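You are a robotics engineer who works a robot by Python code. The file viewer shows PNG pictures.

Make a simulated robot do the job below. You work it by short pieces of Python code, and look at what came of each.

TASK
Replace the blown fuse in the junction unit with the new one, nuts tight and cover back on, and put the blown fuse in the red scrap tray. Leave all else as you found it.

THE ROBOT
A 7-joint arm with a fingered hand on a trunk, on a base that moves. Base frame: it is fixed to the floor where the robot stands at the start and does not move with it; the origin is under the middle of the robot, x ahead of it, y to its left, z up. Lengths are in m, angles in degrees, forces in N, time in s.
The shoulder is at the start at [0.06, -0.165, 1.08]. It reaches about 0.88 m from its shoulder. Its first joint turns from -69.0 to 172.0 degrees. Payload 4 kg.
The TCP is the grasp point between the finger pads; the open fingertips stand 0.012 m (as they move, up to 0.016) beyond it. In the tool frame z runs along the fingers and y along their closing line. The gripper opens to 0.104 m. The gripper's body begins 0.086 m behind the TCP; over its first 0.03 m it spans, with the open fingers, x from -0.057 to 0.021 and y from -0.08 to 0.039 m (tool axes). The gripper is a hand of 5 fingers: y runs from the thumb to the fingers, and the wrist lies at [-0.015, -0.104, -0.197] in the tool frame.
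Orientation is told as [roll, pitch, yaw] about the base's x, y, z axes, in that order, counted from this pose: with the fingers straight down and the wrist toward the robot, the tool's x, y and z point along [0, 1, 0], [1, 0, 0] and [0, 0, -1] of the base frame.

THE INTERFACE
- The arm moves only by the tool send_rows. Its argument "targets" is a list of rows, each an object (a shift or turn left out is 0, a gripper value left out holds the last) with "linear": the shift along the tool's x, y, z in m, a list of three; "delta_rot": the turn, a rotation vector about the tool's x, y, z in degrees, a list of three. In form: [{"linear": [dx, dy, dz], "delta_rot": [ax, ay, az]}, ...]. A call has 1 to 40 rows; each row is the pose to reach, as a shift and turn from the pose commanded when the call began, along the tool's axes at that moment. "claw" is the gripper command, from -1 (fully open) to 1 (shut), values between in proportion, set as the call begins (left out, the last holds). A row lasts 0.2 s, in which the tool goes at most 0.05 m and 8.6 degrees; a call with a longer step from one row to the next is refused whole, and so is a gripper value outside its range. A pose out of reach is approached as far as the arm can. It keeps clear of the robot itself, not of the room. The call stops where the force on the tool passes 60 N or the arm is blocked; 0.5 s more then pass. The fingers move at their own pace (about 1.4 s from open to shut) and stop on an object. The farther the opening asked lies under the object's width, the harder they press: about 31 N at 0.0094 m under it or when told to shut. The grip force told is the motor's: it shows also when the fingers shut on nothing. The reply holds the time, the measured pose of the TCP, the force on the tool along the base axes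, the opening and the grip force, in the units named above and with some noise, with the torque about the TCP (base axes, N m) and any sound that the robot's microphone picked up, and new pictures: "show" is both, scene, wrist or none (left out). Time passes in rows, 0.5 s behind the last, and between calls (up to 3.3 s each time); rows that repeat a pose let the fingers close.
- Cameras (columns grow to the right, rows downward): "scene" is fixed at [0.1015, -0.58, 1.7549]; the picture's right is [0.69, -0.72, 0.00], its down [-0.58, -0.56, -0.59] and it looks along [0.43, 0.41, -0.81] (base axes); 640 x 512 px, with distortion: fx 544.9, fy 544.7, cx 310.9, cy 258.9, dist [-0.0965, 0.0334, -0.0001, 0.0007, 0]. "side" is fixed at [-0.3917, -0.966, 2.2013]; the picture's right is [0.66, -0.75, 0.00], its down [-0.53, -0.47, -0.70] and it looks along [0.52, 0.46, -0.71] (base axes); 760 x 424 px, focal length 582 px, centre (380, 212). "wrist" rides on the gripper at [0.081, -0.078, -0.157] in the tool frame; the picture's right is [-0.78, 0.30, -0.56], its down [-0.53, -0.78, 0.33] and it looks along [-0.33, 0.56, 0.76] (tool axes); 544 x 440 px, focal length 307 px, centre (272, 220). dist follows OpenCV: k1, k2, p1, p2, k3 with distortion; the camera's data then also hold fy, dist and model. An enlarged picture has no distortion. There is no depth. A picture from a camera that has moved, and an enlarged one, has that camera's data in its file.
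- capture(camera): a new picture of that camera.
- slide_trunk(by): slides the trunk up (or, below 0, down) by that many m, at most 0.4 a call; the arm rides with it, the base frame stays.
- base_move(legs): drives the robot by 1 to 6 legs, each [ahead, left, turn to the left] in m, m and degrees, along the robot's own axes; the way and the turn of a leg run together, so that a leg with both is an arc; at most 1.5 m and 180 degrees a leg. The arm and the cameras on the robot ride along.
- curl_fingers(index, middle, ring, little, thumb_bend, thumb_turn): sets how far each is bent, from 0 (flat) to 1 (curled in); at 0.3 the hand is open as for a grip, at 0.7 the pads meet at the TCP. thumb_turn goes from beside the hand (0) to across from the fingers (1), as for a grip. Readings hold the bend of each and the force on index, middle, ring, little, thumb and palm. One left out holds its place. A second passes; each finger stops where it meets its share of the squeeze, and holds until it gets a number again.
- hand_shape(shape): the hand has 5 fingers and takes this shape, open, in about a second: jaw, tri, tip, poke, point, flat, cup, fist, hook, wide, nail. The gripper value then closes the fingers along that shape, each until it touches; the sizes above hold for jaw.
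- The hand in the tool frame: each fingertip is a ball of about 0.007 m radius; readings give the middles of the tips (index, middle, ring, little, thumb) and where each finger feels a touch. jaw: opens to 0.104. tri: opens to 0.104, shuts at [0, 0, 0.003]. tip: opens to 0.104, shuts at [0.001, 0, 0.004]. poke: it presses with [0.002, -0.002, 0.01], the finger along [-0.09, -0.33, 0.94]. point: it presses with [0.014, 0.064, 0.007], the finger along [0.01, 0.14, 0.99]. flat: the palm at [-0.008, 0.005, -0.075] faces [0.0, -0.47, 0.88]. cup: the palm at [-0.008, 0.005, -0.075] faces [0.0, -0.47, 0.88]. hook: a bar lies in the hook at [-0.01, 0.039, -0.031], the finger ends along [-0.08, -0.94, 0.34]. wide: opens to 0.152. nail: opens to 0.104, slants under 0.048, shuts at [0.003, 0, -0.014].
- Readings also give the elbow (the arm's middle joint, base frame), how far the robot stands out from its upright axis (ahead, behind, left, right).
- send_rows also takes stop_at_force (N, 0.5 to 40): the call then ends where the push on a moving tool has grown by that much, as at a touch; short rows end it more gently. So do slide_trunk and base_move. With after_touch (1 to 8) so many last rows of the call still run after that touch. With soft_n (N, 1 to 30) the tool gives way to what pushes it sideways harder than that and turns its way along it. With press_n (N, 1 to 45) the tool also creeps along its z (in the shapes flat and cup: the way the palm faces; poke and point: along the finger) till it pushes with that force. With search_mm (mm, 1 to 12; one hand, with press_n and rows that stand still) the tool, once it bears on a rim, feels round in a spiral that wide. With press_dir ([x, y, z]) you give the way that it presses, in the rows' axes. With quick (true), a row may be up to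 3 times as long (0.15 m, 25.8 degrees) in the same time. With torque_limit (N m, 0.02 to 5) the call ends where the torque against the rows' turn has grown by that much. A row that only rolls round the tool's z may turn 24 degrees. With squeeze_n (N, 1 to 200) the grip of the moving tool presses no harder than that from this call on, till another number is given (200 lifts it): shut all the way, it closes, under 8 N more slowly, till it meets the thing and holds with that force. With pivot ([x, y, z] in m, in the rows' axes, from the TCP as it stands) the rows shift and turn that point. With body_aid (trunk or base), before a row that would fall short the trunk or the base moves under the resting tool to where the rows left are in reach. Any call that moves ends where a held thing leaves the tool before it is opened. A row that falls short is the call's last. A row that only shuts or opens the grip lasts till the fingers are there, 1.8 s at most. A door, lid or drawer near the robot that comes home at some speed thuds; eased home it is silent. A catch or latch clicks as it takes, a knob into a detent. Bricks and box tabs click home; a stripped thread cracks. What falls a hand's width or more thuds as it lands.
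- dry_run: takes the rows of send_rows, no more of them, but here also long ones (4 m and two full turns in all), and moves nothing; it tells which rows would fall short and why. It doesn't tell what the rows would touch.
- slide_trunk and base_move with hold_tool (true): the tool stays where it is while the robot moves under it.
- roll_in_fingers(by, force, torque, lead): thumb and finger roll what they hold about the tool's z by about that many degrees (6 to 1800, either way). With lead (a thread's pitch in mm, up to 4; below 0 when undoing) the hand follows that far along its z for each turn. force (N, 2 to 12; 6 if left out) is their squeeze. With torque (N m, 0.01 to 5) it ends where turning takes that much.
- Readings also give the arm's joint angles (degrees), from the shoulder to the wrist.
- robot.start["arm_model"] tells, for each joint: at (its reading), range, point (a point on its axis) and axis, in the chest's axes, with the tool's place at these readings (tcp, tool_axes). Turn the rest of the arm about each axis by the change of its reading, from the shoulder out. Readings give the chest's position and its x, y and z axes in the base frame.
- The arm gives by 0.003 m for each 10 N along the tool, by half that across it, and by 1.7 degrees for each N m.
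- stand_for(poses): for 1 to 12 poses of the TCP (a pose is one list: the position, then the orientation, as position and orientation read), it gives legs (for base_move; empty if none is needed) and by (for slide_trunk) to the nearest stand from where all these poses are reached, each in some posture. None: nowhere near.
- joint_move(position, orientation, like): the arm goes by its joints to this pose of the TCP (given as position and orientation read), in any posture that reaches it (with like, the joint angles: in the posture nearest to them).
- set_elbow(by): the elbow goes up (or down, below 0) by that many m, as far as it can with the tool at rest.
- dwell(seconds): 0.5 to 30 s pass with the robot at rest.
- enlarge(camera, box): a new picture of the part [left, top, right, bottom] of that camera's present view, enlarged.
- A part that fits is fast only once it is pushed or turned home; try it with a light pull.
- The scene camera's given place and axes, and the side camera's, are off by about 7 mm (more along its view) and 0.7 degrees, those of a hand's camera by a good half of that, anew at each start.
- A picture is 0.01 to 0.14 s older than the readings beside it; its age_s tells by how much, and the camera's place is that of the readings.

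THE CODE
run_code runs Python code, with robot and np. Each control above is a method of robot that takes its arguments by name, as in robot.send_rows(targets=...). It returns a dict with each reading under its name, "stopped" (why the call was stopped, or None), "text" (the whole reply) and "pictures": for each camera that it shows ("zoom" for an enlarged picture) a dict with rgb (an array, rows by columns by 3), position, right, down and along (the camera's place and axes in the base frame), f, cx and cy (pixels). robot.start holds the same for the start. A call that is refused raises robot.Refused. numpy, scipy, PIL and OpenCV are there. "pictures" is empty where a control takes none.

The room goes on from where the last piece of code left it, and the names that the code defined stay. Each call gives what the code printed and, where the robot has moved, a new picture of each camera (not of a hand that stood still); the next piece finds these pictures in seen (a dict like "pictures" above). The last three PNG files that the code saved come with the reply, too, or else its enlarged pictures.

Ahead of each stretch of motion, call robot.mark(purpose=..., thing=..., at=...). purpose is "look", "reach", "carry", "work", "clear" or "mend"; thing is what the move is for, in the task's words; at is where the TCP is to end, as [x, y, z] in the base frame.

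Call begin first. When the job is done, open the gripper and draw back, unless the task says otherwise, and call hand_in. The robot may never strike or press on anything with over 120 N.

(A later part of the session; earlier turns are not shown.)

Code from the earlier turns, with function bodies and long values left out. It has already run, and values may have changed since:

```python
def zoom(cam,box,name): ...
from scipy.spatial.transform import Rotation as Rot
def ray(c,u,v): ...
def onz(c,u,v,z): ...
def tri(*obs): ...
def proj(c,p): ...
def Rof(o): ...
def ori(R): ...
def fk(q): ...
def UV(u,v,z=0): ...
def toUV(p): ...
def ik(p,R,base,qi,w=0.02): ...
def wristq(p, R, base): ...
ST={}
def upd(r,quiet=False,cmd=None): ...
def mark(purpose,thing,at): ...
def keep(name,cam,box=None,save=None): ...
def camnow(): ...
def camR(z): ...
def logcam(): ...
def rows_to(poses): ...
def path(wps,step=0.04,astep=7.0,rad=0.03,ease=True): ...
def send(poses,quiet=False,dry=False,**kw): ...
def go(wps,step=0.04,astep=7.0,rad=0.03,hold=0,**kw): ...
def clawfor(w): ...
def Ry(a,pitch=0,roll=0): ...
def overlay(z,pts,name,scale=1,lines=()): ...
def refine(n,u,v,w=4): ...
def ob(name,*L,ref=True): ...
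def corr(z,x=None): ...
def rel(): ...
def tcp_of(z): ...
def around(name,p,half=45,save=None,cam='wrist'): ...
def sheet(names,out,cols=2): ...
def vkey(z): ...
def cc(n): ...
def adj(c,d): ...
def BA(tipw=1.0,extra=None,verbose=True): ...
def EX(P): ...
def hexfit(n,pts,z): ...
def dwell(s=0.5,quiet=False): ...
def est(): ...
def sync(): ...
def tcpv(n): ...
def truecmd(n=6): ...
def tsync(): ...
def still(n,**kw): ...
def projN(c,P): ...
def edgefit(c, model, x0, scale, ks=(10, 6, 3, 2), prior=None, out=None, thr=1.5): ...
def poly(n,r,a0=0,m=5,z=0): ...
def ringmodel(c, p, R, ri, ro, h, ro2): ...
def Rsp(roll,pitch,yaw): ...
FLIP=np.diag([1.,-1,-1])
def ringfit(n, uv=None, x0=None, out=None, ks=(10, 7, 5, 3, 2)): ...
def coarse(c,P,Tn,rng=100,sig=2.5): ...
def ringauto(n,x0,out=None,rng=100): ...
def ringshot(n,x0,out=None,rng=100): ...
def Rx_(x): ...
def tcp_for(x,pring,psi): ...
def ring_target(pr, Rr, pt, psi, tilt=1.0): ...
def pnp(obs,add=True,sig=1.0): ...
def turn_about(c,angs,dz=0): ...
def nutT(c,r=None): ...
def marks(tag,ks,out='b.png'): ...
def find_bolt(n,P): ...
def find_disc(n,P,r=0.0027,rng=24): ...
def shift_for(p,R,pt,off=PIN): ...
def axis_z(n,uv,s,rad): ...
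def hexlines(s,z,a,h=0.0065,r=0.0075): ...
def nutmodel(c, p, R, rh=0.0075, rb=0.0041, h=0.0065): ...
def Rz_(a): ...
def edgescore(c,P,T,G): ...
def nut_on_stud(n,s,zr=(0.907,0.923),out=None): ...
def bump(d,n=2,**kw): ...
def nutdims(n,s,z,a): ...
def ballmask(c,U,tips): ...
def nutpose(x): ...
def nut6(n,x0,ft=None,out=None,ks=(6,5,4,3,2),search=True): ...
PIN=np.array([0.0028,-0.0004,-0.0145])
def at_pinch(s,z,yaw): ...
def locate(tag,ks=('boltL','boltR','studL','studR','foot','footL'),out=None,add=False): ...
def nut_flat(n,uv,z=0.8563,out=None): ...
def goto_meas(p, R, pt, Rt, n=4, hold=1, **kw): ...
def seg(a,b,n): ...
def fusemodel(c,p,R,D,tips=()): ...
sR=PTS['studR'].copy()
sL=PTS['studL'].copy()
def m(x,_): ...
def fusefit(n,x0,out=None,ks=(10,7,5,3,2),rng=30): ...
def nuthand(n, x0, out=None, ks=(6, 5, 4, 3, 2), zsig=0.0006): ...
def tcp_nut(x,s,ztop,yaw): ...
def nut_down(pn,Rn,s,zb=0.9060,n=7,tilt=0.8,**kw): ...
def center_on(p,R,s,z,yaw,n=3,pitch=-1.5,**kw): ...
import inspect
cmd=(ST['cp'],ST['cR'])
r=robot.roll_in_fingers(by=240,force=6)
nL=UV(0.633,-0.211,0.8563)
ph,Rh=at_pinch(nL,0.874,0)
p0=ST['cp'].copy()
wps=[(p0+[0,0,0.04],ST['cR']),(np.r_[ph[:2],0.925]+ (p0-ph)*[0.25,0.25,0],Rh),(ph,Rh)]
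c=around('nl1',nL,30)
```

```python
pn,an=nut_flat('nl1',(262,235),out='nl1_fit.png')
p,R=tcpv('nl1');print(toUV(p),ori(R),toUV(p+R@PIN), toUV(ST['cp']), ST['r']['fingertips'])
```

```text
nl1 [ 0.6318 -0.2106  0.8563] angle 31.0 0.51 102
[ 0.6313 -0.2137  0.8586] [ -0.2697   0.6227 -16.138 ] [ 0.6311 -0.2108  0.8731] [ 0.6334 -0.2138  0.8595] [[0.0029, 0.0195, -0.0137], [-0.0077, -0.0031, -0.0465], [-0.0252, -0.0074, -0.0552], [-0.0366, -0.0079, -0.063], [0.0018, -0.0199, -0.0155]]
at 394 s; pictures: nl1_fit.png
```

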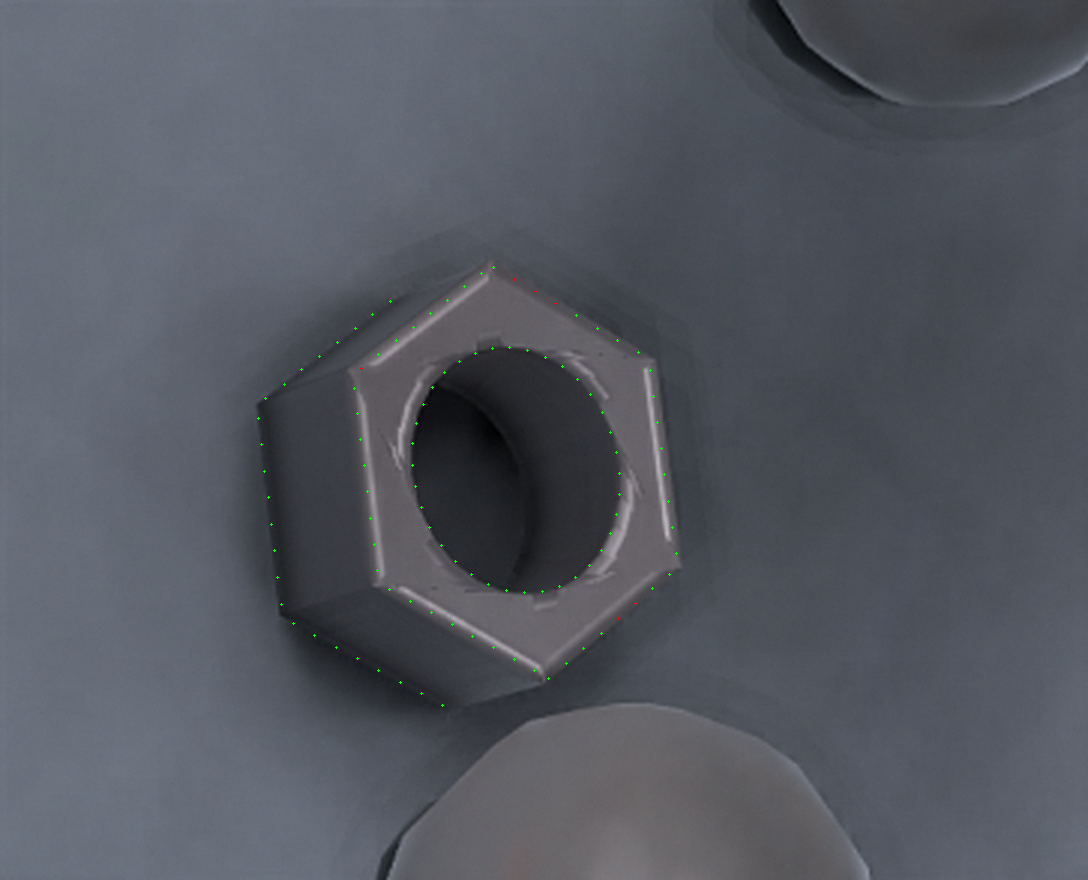

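```python
r=center_on(p,R,pn,0.8545,1.0,n=6,pitch=0,stop_at_force=2)
around('nl2',pn,30);pn2,an2=nut_flat('nl2',(272,220));p2,R2=tcpv('nl2');print('pinch',toUV(p2+R2@PIN))
```

```text
t 395.7 p [ 0.5515 -0.3758  0.8435] uv [ 0.6319 -0.2148  0.8435] o [0.0, 0.0, -14.5] F [-0.2, -1.1, 0.0] T [0.03, 0.02, 0.0] w 0.0251 ff 0.1 stop stopped in row 7: the force on the tool changed by as much as was asked; the commanded pose now lies on the row's line, as far along as the tool got
    finger forces: [0.6, 0.0, 0.0, 0.1, 0.1, 0.0] | touch: [[0.0054, 0.0158, -0.0068], -, -, -, -] | joint angles: [109.0, 77.1, -120.0, 89.9, 84.6, -42.5, 15.6] | joints allow a turn about the tool's z of: [170.0, -100.0] | stopped in row 7: the force on the tool changed by as much as was asked; the commanded pose now lies on the row's line, as far along as the tool got
nl2 [ 0.6307 -0.2104  0.8563] angle 30.2 0.49 77
pinch [ 0.63   -0.2114  0.857 ]
at 396 s; pictures: scene, wrist, side, 997_zoom.png
```

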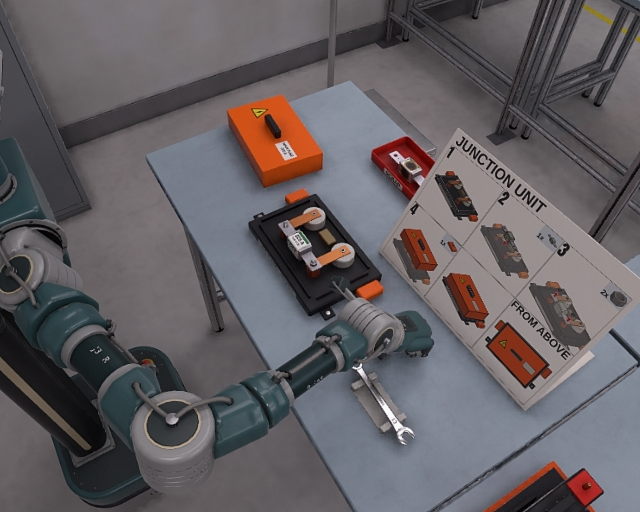

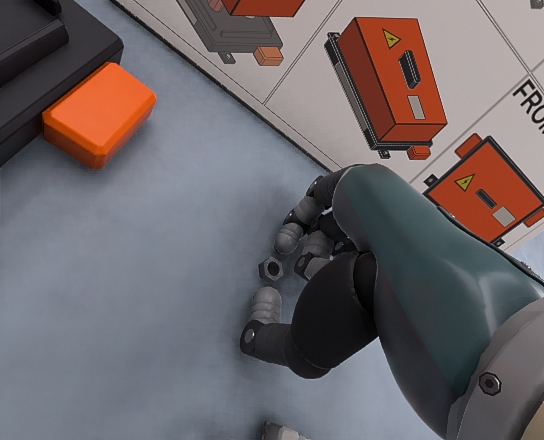

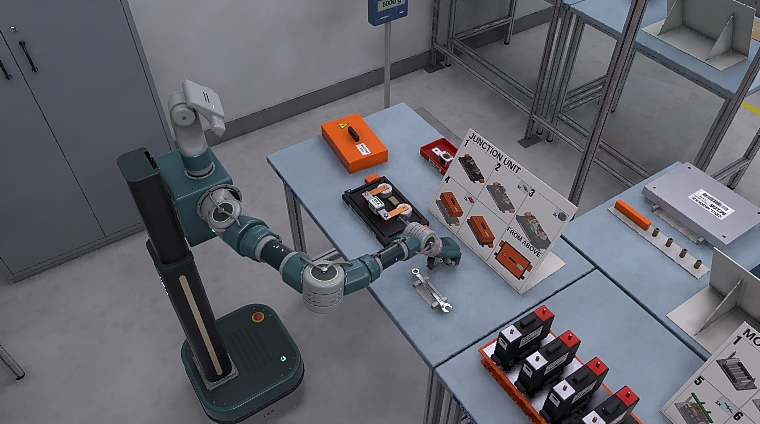

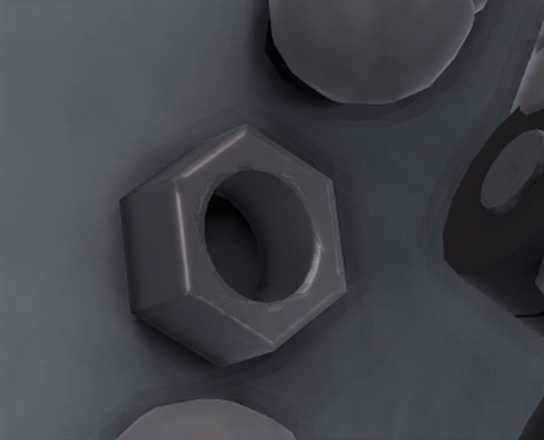

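```python
tsync()
d=UV(0,0.0007,0)-UV(0,0,0)
r=send([(ST['cp']+d,ST['cR'])]*2,claw=1,squeeze_n=5,press_n=3)
tsync()
if r['gripper_width']>0.008:
    mark('carry','left nut',np.r_[sL[:2],0.905])
    p0=ST['cp'].copy()
    send([(p0+[0,0,z],ST['cR']) for z in (0.004,0.012,0.02,0.028,0.028)])
    keep('nl3','wrist',[226,226,318,301])
    XN,pn,Rn=nuthand('nl3',[0.0028,-0.0015,-0.0132,0,0,0],out='nl3_fit.png')
```

```text
t 397.5 p [ 0.5523 -0.3755  0.8443] uv [ 0.6326 -0.2142  0.8443] o [0.1, -0.1, -14.6] F [0.7, -1.2, 3.5] T [0.04, -0.01, -0.03] w 0.0083 ff 4.9 stop None
    finger forces: [7.0, 0.0, 0.1, 0.0, 5.7, 0.0] | touch: [[0.004, 0.007, -0.0095], -, -, -, [0.002, -0.0078, -0.012]] | joint angles: [108.9, 77.1, -119.9, 90.1, 84.3, -42.3, 16.0] | joints allow a turn about the tool's z of: [170.0, -100.0]
t 398.7 p [ 0.5517 -0.3749  0.8692] uv [ 0.6318 -0.2138  0.8692] o [0.1, 0.0, -14.6] F [0.7, -1.1, -1.0] T [0.01, 0.0, -0.02] w 0.0086 ff 5.0 stop None
    finger forces: [4.3, 0.1, 0.0, 0.1, 4.3, 0.0] | touch: [[0.002, 0.005, -0.0105], -, -, -, [0.0022, -0.0081, -0.0118]] | joint angles: [111.1, 77.7, -117.6, 90.6, 85.1, -46.8, 15.1] | joints allow a turn about the tool's z of: [170.0, -100.0]
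nl3 tool [  3.4137  -1.4914 -13.0112] rpy [-0.6282 -2.0193  0.6327] 0.29 62 | bottom [ 0.628  -0.2102  0.8765] axis [-0.0085  0.0348  0.9994]
at 399 s; pictures: scene, wrist, side, nl3_fit.png
```

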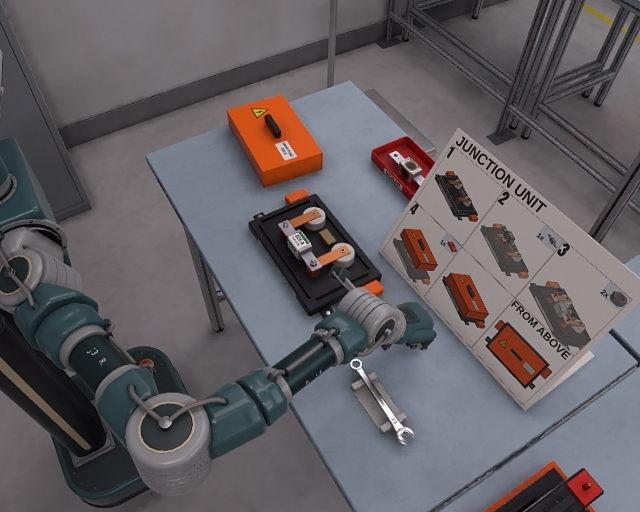

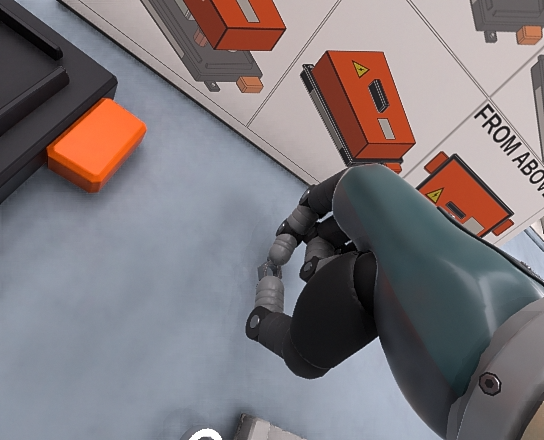

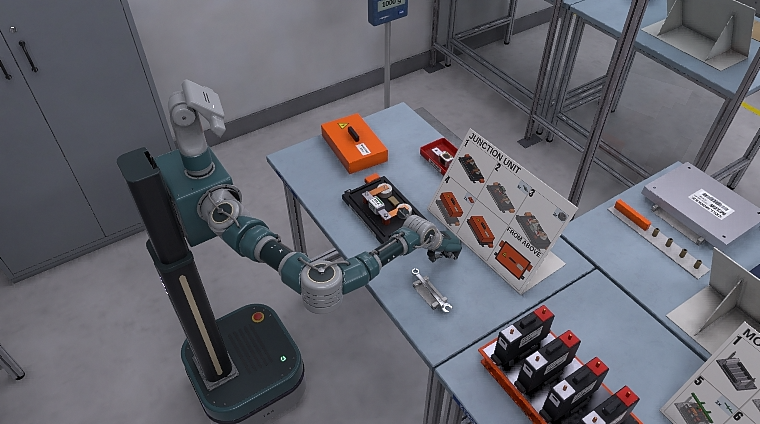

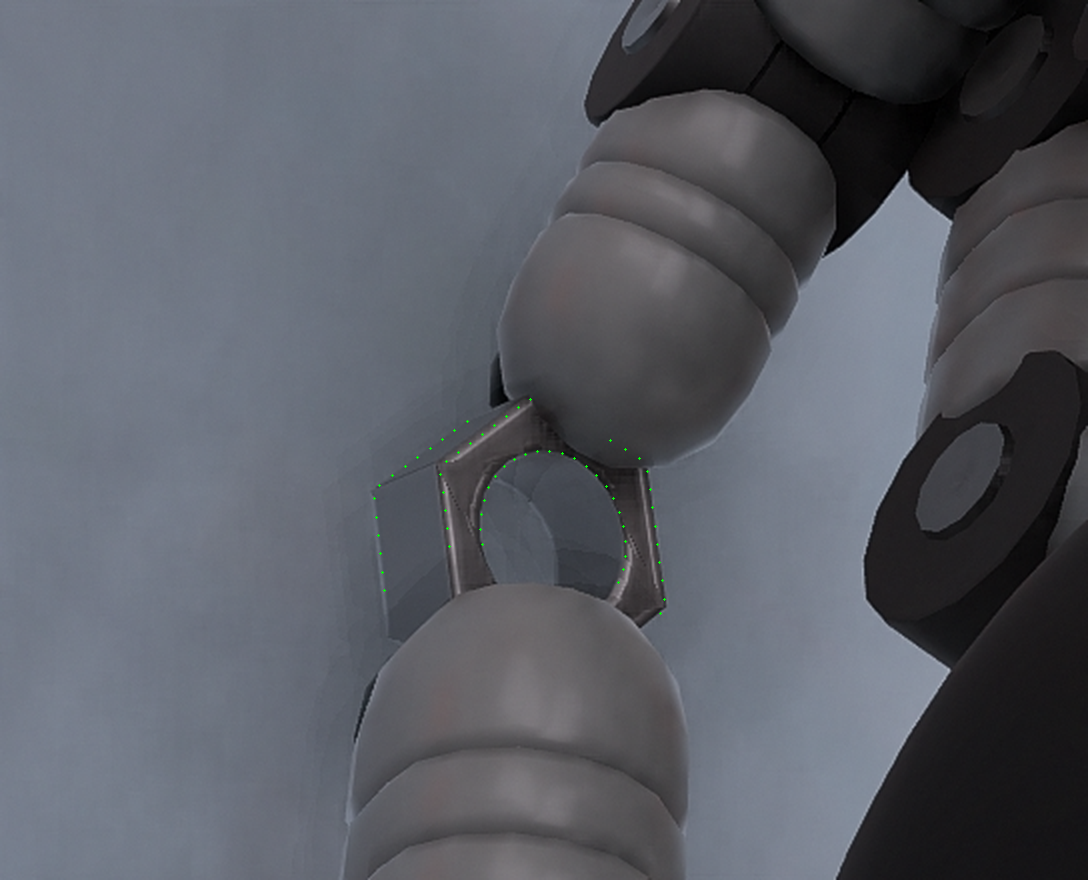

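```python
pt,Rt=tcp_nut(XN,sL,0.9255,4);print(toUV(pt),ori(Rt))
p0=ST['cp'].copy()
wps=[(np.r_[p0[:2]+(pt-p0)[:2]*0.12,0.94],Rt),(np.r_[pt[:2],0.94],Rt),(pt,Rt)]
go(wps,hold=3,rad=0.025)
pl,Rl=locate('nl4')
keep('nl4n','wrist',[226,226,318,301])
XN2,pn,Rn=nuthand('nl4n',XN,out='nl4_fit.png')
print(toUV(pl),ori(Rl),toUV(sL))
print('nut by locate',toUV(pl+Rl@XN[:3]))
```

```text
[0.5731 0.1047 0.9124] [  2.0261   0.6058 -10.8677]
t 401.6 p [ 0.5773 -0.0514  0.9125] uv [0.57   0.1047 0.9125] o [2.2, 0.9, -10.4] F [0.4, -0.3, -0.1] T [-0.01, 0.01, 0.01] w 0.0085 ff 5.0 stop None
    mean force: [0.23, 0.04, -0.31] | finger forces: [4.6, 0.1, 0.0, 0.0, 4.4, 0.0] | touch: [[0.0023, 0.0051, -0.0106], -, -, -, [0.0017, -0.0079, -0.0122]] | joint angles: [114.9, 53.3, -113.9, 123.2, 66.2, -62.8, 73.1] | joints allow a turn about the tool's z of: [140.0, -220.0]
found ['boltL', 'studR']
pnp [-0.9146 -0.1693  0.0089] [-0.0188  0.0455 -0.0189] res [-0.1  0.1  0.1  0.1]
tcp [0.5704 0.1044 0.9124] [  2.176    1.0202 -10.3057] pinch [0.57   0.1066 0.927 ]
nl4n tool [  3.8977  -1.8929 -13.6312] rpy [ 1.2496 -2.6379 -0.8812] 0.27 74 | bottom [0.5682 0.1075 0.9195] axis [0.038  0.0119 0.9992]
[0.5704 0.1044 0.9124] [  2.176    1.0202 -10.3057] [0.5715 0.1075 0.9146]
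nut by locate [0.5688 0.1072 0.9255]
at 402 s; pictures: scene, wrist, side, nl4_fit.png
```

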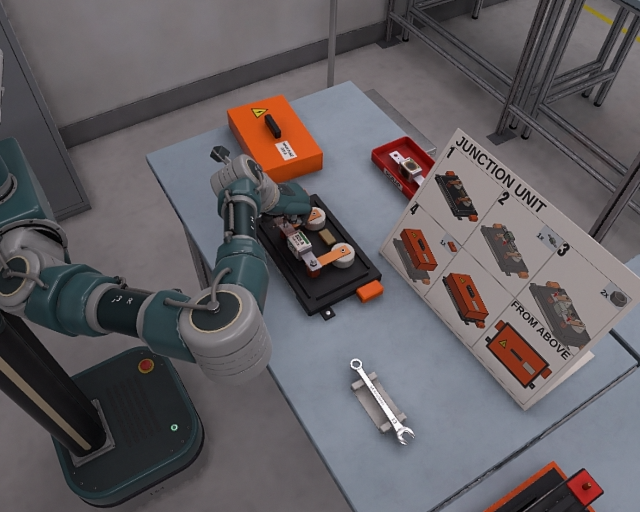

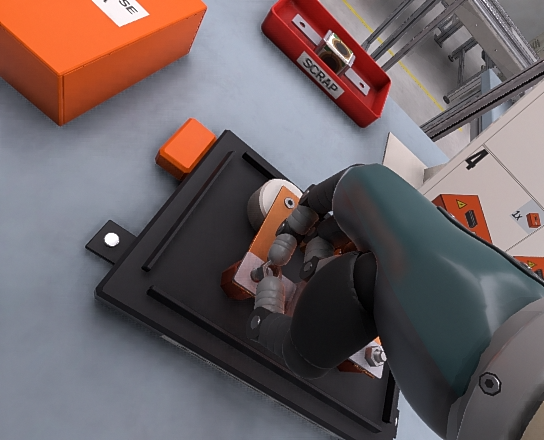

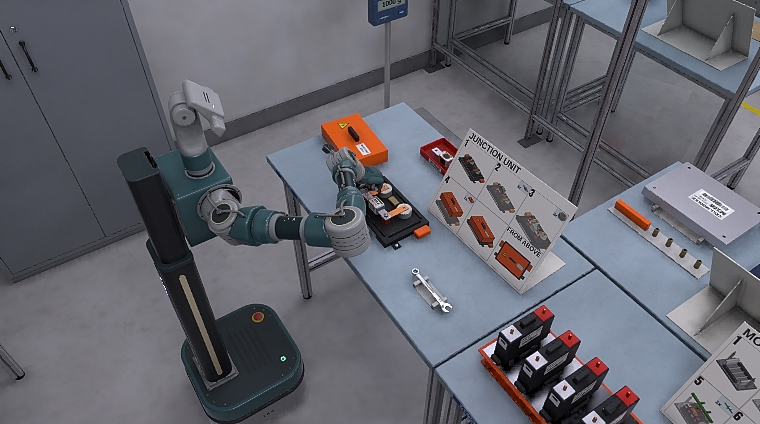

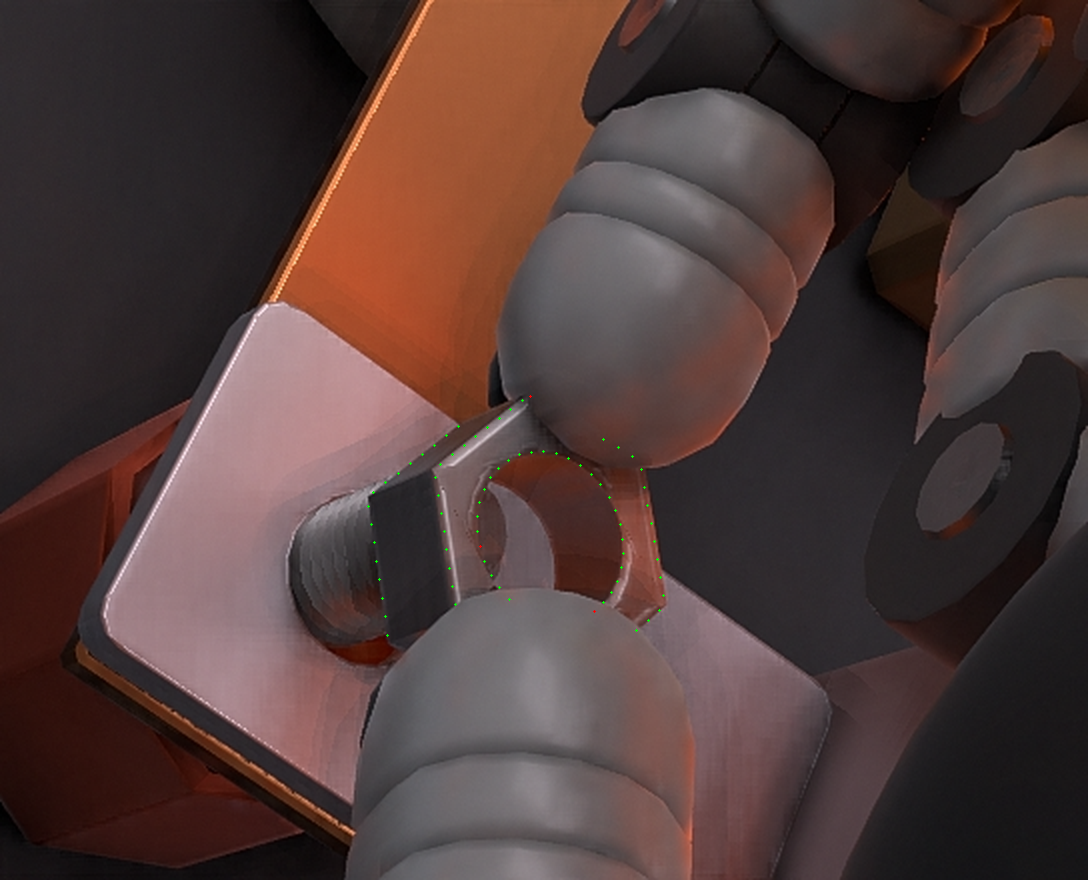

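```python
xm=(XN+XN2)/2
pn=pl+Rl@xm[:3];Rn=Rl@Rot.from_euler('xyz',xm[3:],degrees=True).as_matrix()@FLIP
print(toUV(pn),toUV(Rn[:,2]))
r=nut_down(pn,Rn,sL,stop_at_force=2.5)
pl,Rl=locate('nl5')
keep('nl5n','wrist',[226,226,318,301])
XN3,pn,Rn=nuthand('nl5n',xm,out='nl5_fit.png')
```

```text
[0.5686 0.1074 0.9258] [0.0228 0.0048 0.9997]
t 404.0 p [ 0.5812 -0.0526  0.9008] uv [0.5741 0.1046 0.9008] o [2.0, 0.0, -10.3] F [0.7, 1.4, -0.2] T [-0.01, 0.01, 0.0] w 0.0088 ff 4.9 stop stopped in row 8: the force on the tool changed by as much as was asked; the commanded pose now lies on the row's line, as far along as the tool got
    finger forces: [4.9, 0.0, 0.0, 0.1, 4.5, 0.0] | touch: [[0.0001, 0.0054, -0.0087], -, -, -, [0.0017, -0.0075, -0.0102]] | joint angles: [113.2, 53.3, -114.2, 123.4, 62.7, -62.0, 74.6] | joints allow a turn about the tool's z of: [130.0, -220.0] | stopped in row 8: the force on the tool changed by as much as was asked; the commanded pose now lies on the row's line, as far along as the tool got
found ['studL']
pnp [-0.38    0.8262 -0.5781] [0.0393 0.0242 0.002 ] res [-0.2  0.1]
tcp [0.5736 0.1043 0.9011] [  2.0153  -0.0272 -10.2624] pinch [0.573  0.1066 0.9157]
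nl5n tool [  4.3593  -2.1177 -13.6514] rpy [ 1.8986 -2.9472 -1.1692] 0.3 73 | bottom [0.5709 0.1079 0.9082] axis [0.0299 0.0197 0.9994]
at 404 s; pictures: scene, wrist, side, nl5_fit.png
```

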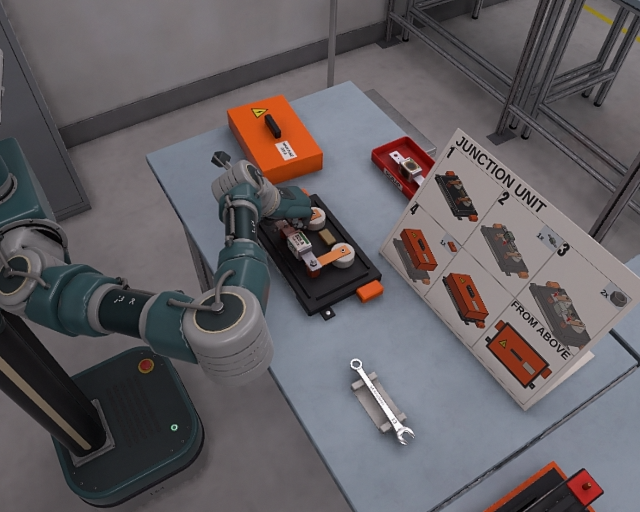

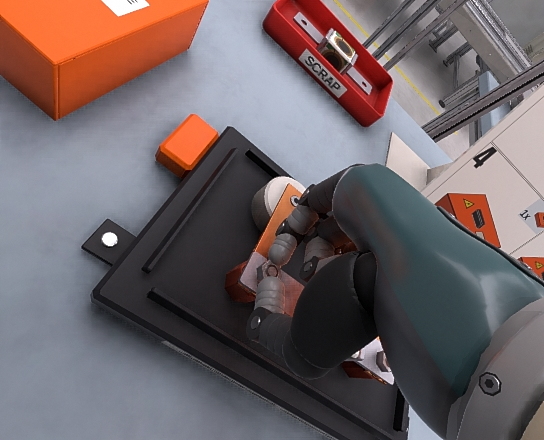

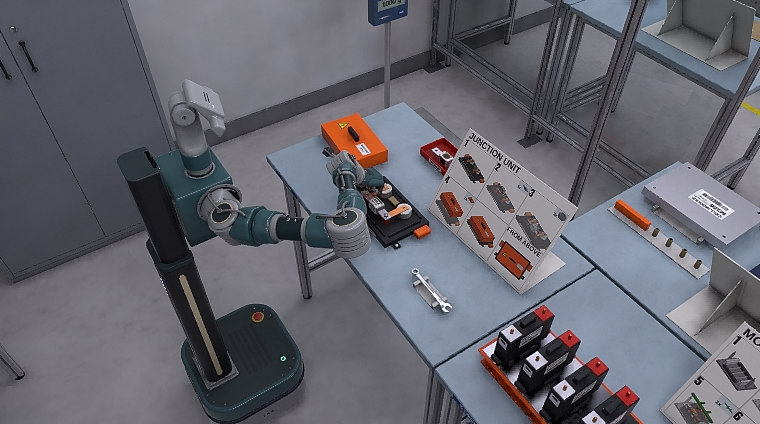

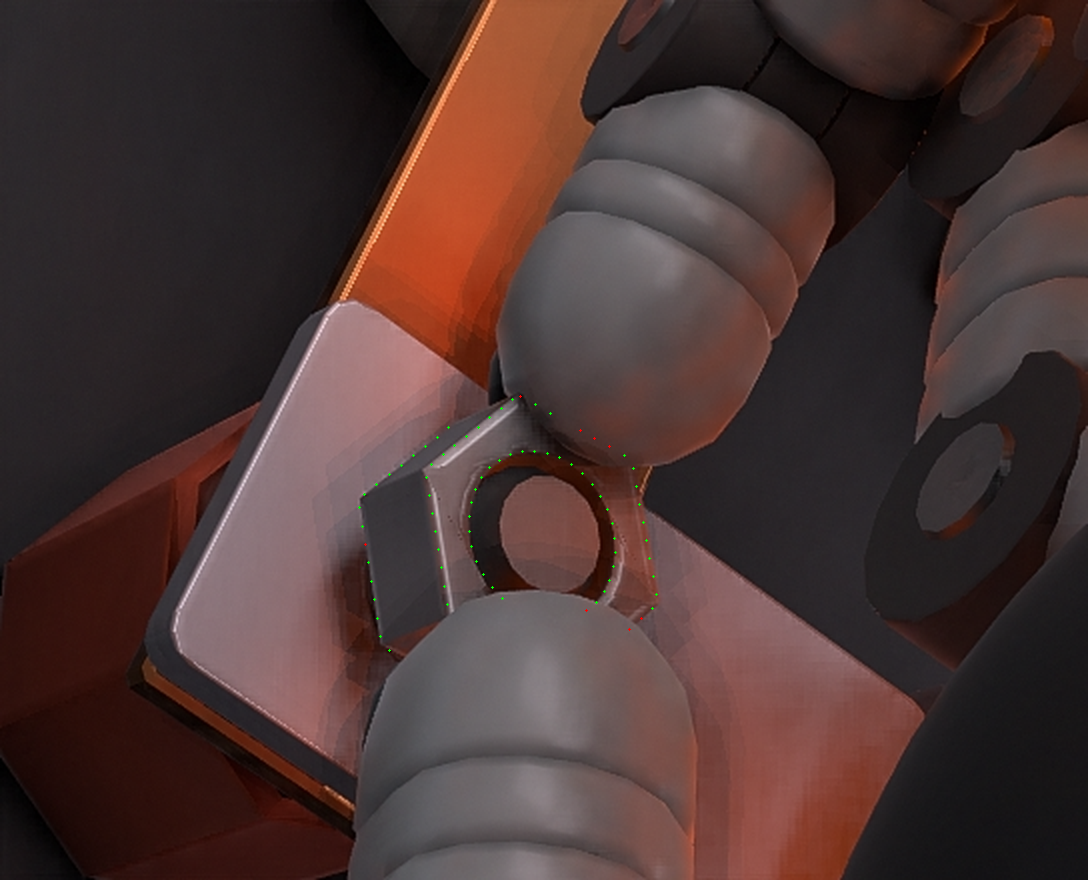

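```python
tsync()
mark('work','left nut',np.r_[sL[:2],0.8965])
still(2,claw=clawfor(0.019))
center_on(pl,Rl,sL,0.9114,4,n=3,hold=2)
pl,Rl=locate('nl6')
keep('nl6n','wrist',[226,220,336,309]);nut_on_stud('nl6n',sL,out='nl6_fit.png')
```

```text
t 405.5 p [ 0.581  -0.0524  0.9006] uv [0.5739 0.1048 0.9006] o [2.0, -0.1, -10.4] F [0.2, -0.5, 0.2] T [-0.01, 0.02, 0.0] w 0.0187 ff 0.0 stop None
    mean force: [0.26, 0.14, 0.04] | finger forces: [0.0, 0.1, 0.0, 0.1, 0.1, 0.0] | joint angles: [113.1, 53.3, -114.2, 123.4, 62.6, -62.0, 74.8] | joints allow a turn about the tool's z of: [130.0, -220.0]
t 406.6 p [ 0.58   -0.0524  0.8953] uv [0.5729 0.1045 0.8953] o [0.4, -1.8, -11.3] F [-0.5, 1.2, -0.1] T [-0.01, -0.03, 0.01] w 0.0197 ff 0.1 stop None
    mean force: [0.03, 0.5, -0.31] | finger forces: [0.0, 0.0, 0.0, 0.1, 0.0, 0.0] | joint angles: [112.5, 52.4, -114.6, 125.0, 58.3, -64.1, 78.5] | joints allow a turn about the tool's z of: [110.0, -220.0]
numpy/_core/fromnumeric.py:3860: RuntimeWarning: Mean of empty slice.
  return _methods._mean(a, axis=axis, dtype=dtype,
numpy/_core/_methods.py:144: RuntimeWarning: invalid value encountered in scalar divide
  ret = ret.dtype.type(ret / rcount)
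found ['boltL', 'studL']
pnp [-1.1667 -0.0552  0.5211] [-0.0086  0.0033  0.032 ] res [-0.3 -1.   0.3  0.9]
tcp [0.5724 0.1051 0.8961] [  0.2267  -1.845  -11.2692] pinch [0.5713 0.1078 0.9106]
nl6n nut top 0.9138 angle 37.5 0.74 88
at 407 s; pictures: scene, wrist, side, nl6_fit.png
```

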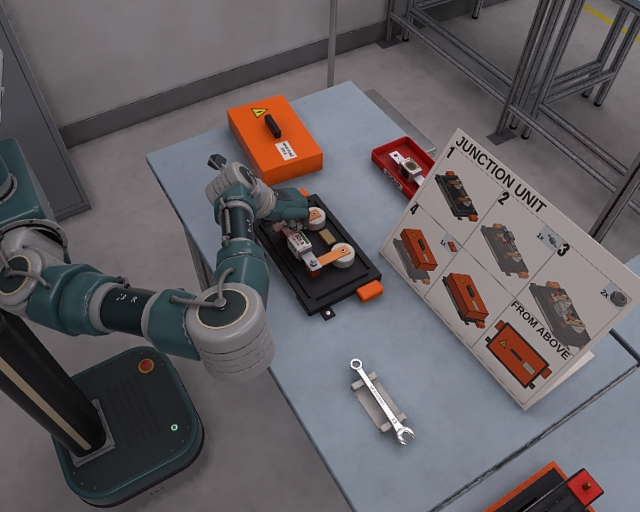

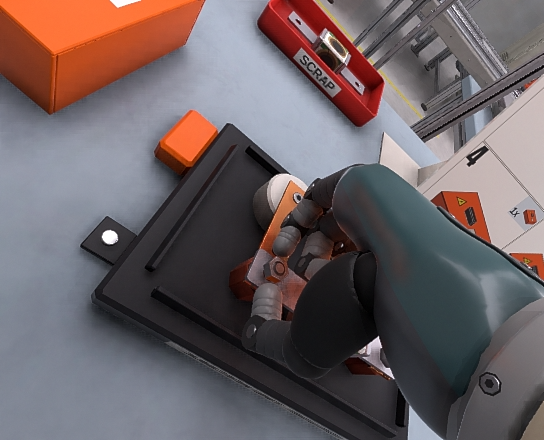

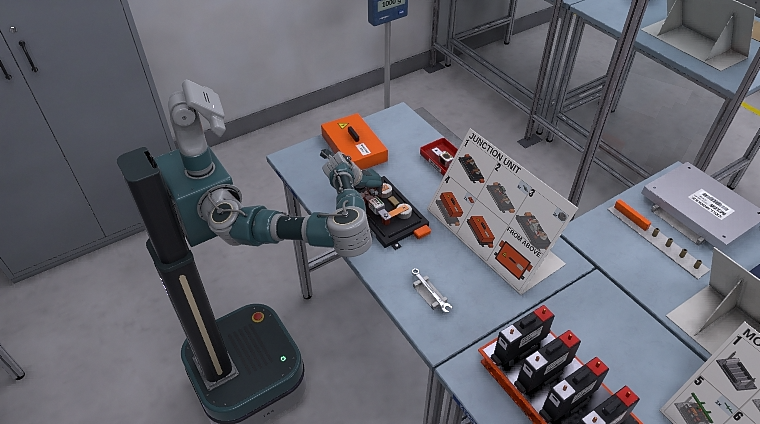

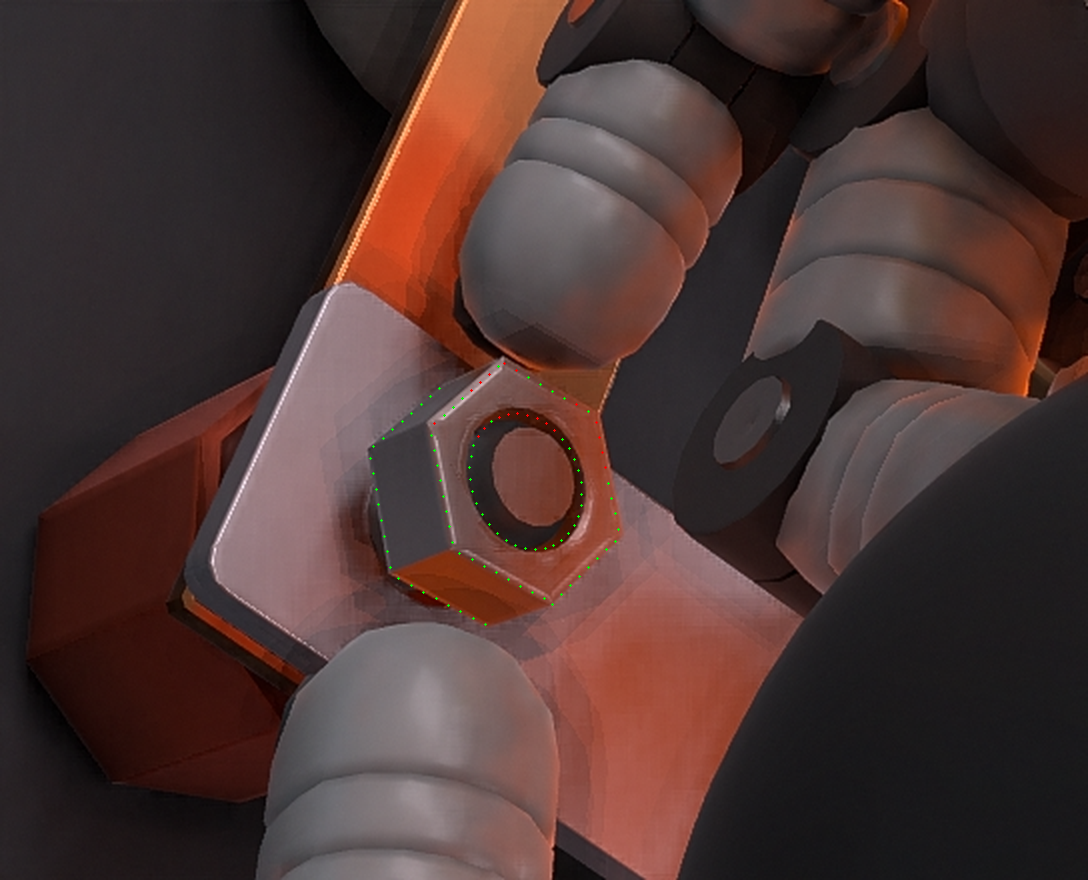

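```python
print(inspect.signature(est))
print(toUV(ST['cp']),ori(ST['cR']))
for n in ('nl6n','rr2','rr3'):
    p,R=tcpv(n);print(n,toUV(p),ori(R))
keep('nl6m','wrist',[226,220,336,309]);p,R=tcpv('nl6m');print(toUV(p),ori(R))
```

```text
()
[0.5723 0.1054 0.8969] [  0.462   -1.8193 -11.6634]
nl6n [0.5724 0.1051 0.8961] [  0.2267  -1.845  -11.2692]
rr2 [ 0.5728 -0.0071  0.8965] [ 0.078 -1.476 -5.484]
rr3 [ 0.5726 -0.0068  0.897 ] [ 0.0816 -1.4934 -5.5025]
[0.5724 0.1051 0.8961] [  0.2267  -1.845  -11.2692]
at 407 s; pictures: 1082_zoom.png
```

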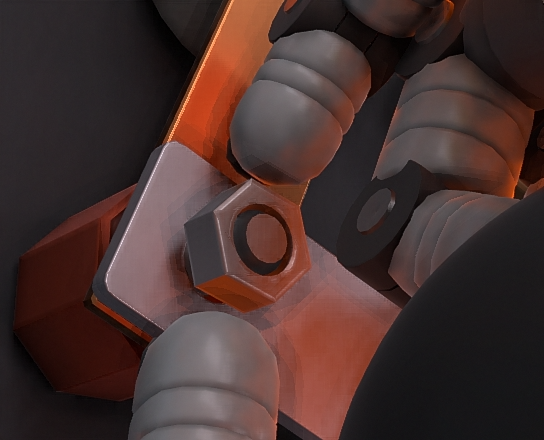

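```python
send([(ST['cp']+[0,0,0.0007],ST['cR'])])
cmd=(ST['cp'],ST['cR'])
r=robot.roll_in_fingers(by=600,force=6);upd(r,cmd=cmd)
keep('nl7n','wrist',[226,220,336,309]);x=nut_on_stud('nl7n',sL,out='nl7_fit.png')
```

```text
t 407.0 p [ 0.58   -0.0529  0.8956] uv [0.573  0.104  0.8956] o [0.4, -1.8, -11.3] F [0.0, -0.4, -1.3] T [-0.03, 0.0, 0.02] w 0.0197 ff 0.1 stop None
    finger forces: [0.0, 0.1, 0.0, 0.0, 0.0, 0.1] | joint angles: [112.5, 52.5, -114.6, 125.0, 58.4, -64.1, 78.4] | joints allow a turn about the tool's z of: [110.0, -220.0]
t 433.7 p [ 0.5798 -0.051   0.8969] uv [0.5723 0.1058 0.8969] o [0.4, -1.8, -11.3] F [0.3, -0.1, 0.3] T [0.03, 0.02, -0.01] w 0.0177 ff 0.1 stop None
    mean force: [1.44, -0.6, -0.06] | finger forces: [0.0, 0.0, 0.0, 0.0, 0.0, 0.0] | joint angles: [112.6, 52.4, -114.5, 125.0, 58.5, -64.2, 78.3] | fingers rolled: 517.0 | strokes: 12
nl7n nut top 0.9136 angle 33.5 0.59 69
at 434 s; pictures: scene, wrist, side, nl7_fit.png
```

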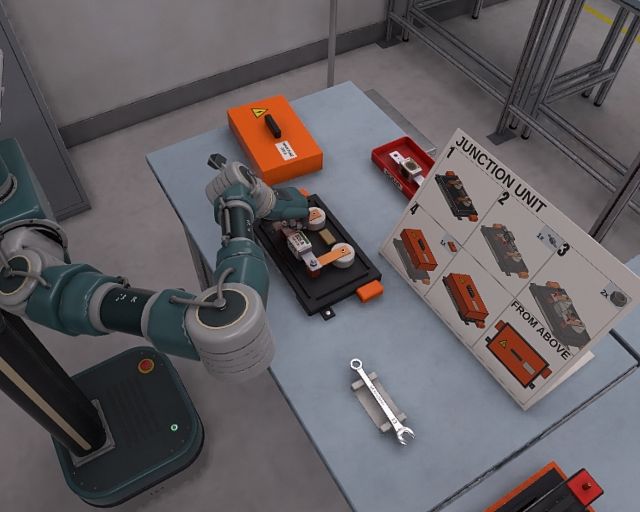

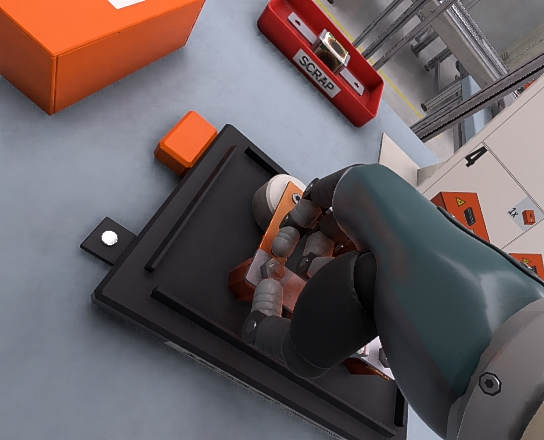

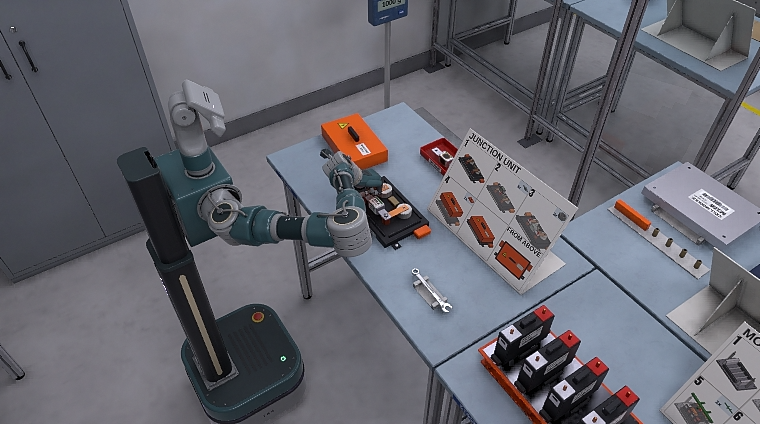

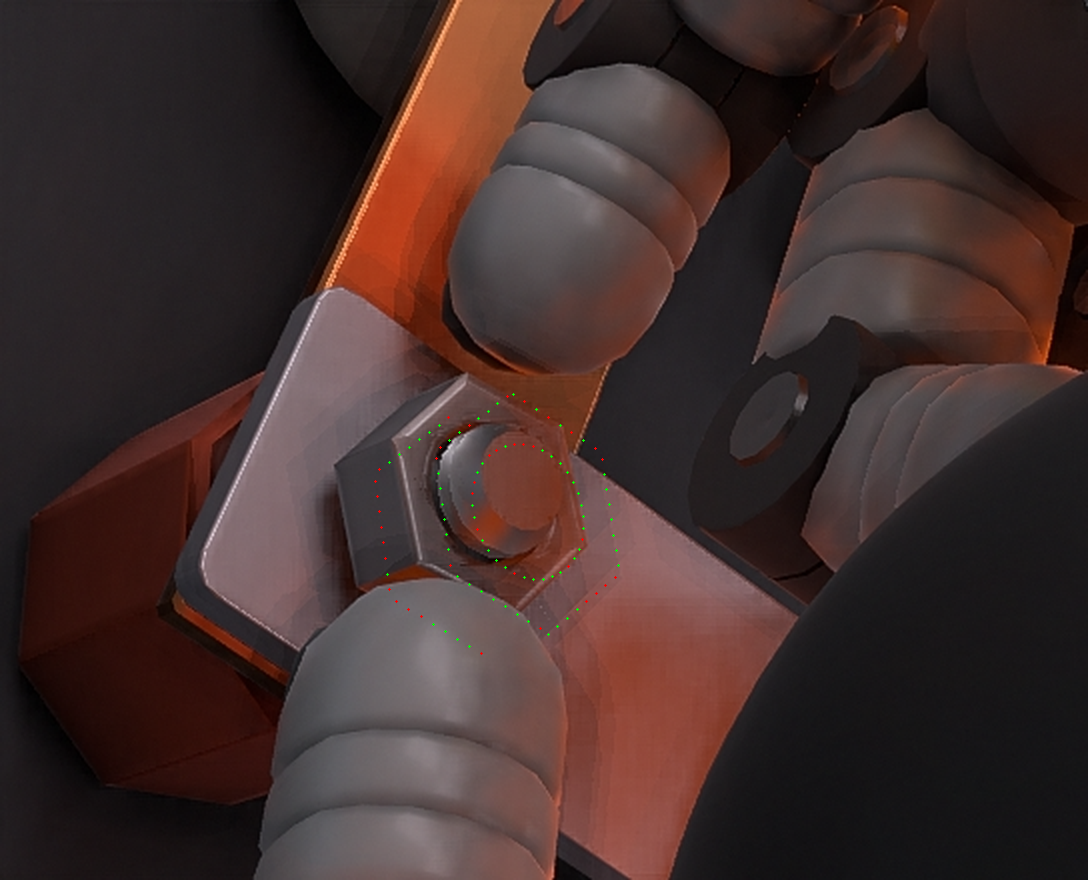

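```python
cmd=(ST['cp'],ST['cR'])
r=robot.roll_in_fingers(by=600,force=6);upd(r,cmd=cmd)
keep('nl8n','wrist',[226,220,336,309],save='nl8.png')
pl,Rl=locate('nl8')
keep('nl8n','wrist',[226,220,336,309]);x=nut_on_stud('nl8n',sL,zr=(0.907,0.912),out='nl8_fit.png')
```

```text
t 460.0 p [ 0.5797 -0.0511  0.8968] uv [0.5723 0.1057 0.8968] o [0.4, -1.8, -11.3] F [-0.4, 0.3, 0.0] T [-0.01, 0.0, 0.0] w 0.0162 ff 0.1 stop None
    mean force: [1.11, -0.72, 0.25] | finger forces: [0.0, 0.0, 0.1, 0.0, 0.0, 0.1] | joint angles: [112.6, 52.4, -114.5, 125.0, 58.5, -64.2, 78.3] | fingers rolled: 543.0 | strokes: 12
found ['boltL', 'studL']
pnp [-1.3043 -1.1656  0.2424] [-0.0294  0.0288 -0.0105] res [-0.3 -0.2  0.3  0.3]
tcp [0.572  0.1051 0.8974] [  0.2722  -1.8748 -11.2539] pinch [0.571  0.1078 0.9119]
nl8n nut top 0.909 angle 37.4 0.57 79
at 460 s; pictures: scene, wrist, side, nl8.png, nl8_fit.png
```

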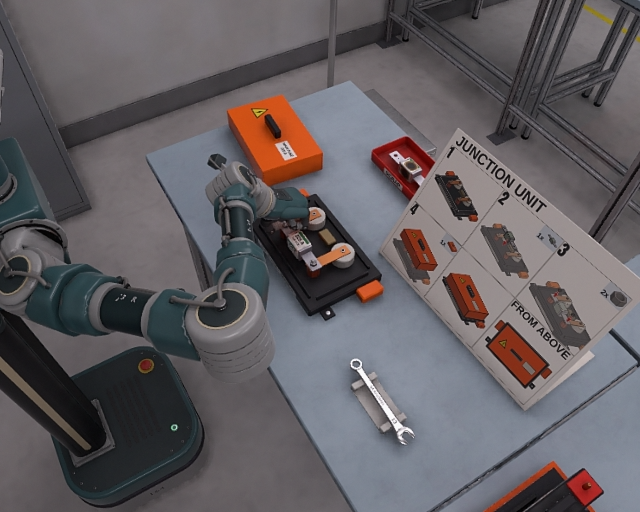

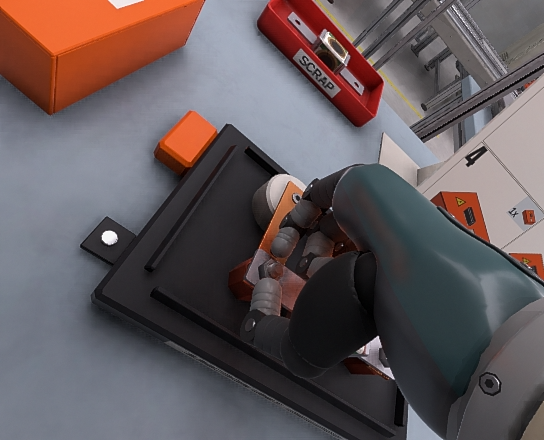

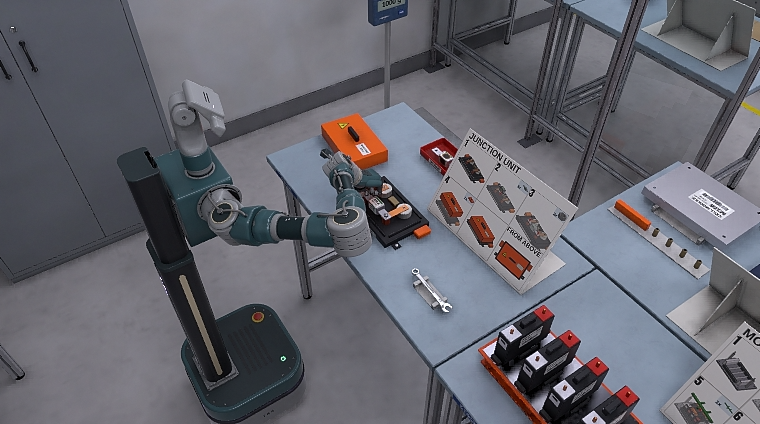

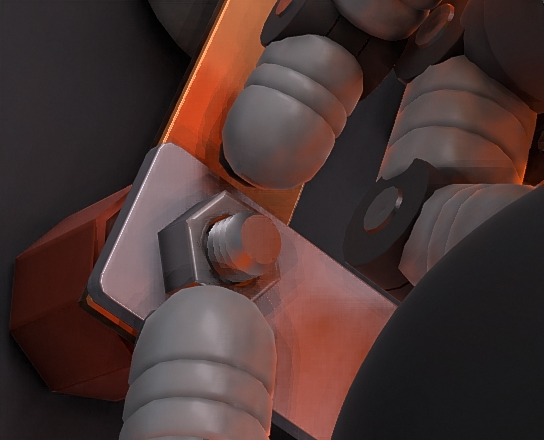

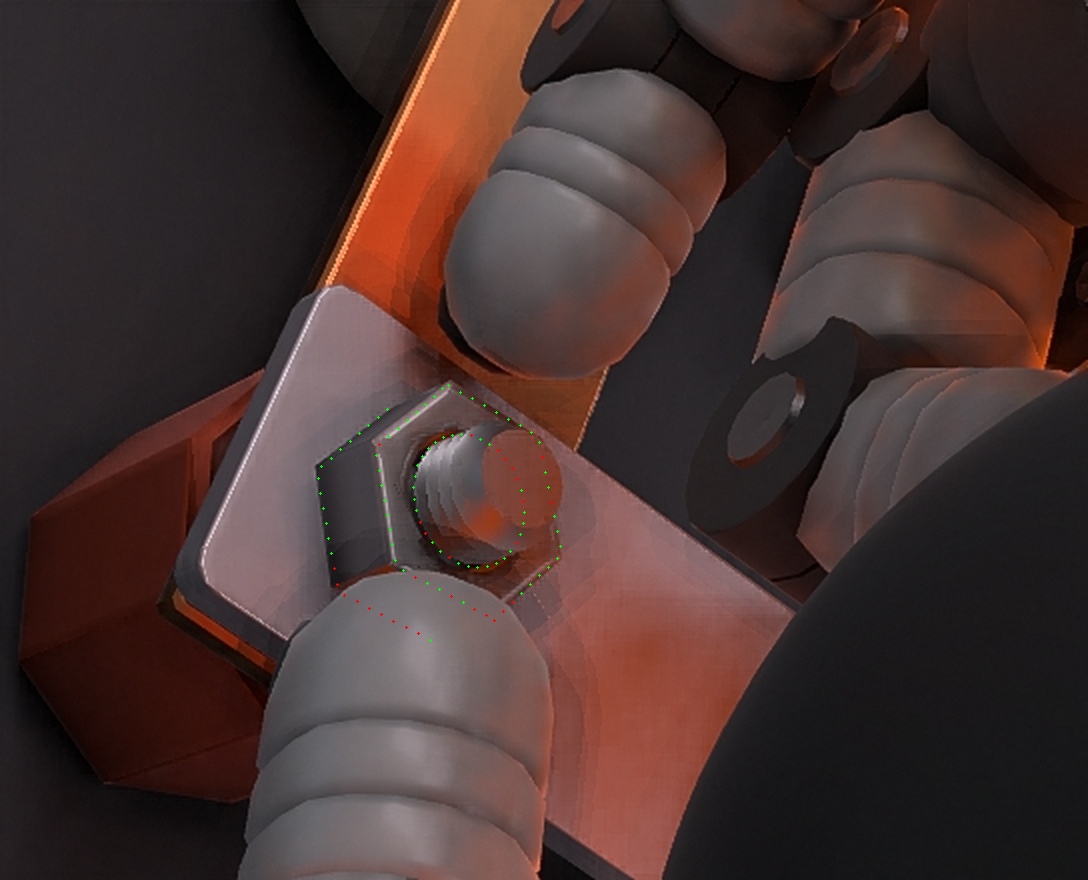

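```python
cmd=(ST['cp'],ST['cR'])
r=robot.roll_in_fingers(by=240,force=6);upd(r,cmd=cmd)
pl,Rl=locate('nl9')
keep('nl9n','wrist',[226,220,336,309]);x=nut_on_stud('nl9n',sL,zr=(0.907,0.912),out='nl9_fit.png')
```

```text
t 467.6 p [ 0.5796 -0.051   0.8969] uv [0.5721 0.1057 0.8969] o [0.3, -1.8, -11.7] F [0.0, -0.1, 0.9] T [0.02, -0.02, 0.01] w 0.0169 ff 0.1 stop it turns too hard, or the strokes slip, at about 0.10 N m
    mean force: [1.41, -1.14, 0.67] | finger forces: [0.1, 0.1, 0.0, 0.1, 0.1, 0.0] | joint angles: [112.6, 52.3, -114.5, 125.0, 58.5, -64.5, 78.8] | fingers rolled: 82.0 | strokes: 2 | stopped: it turns too hard, or the strokes slip, at about 0.10 N m
found ['boltL', 'studL']
pnp [ 0.5493  0.1762 -0.326 ] [0.0254 0.0152 0.0246] res [-0.4  0.3  0.3 -0.3]
tcp [0.5717 0.1053 0.8979] [  0.3857  -1.8463 -11.5712] pinch [0.5706 0.108  0.9123]
nl9n nut top 0.9086 angle 4.7 0.75 75
at 468 s; pictures: scene, wrist, side, nl9_fit.png
```

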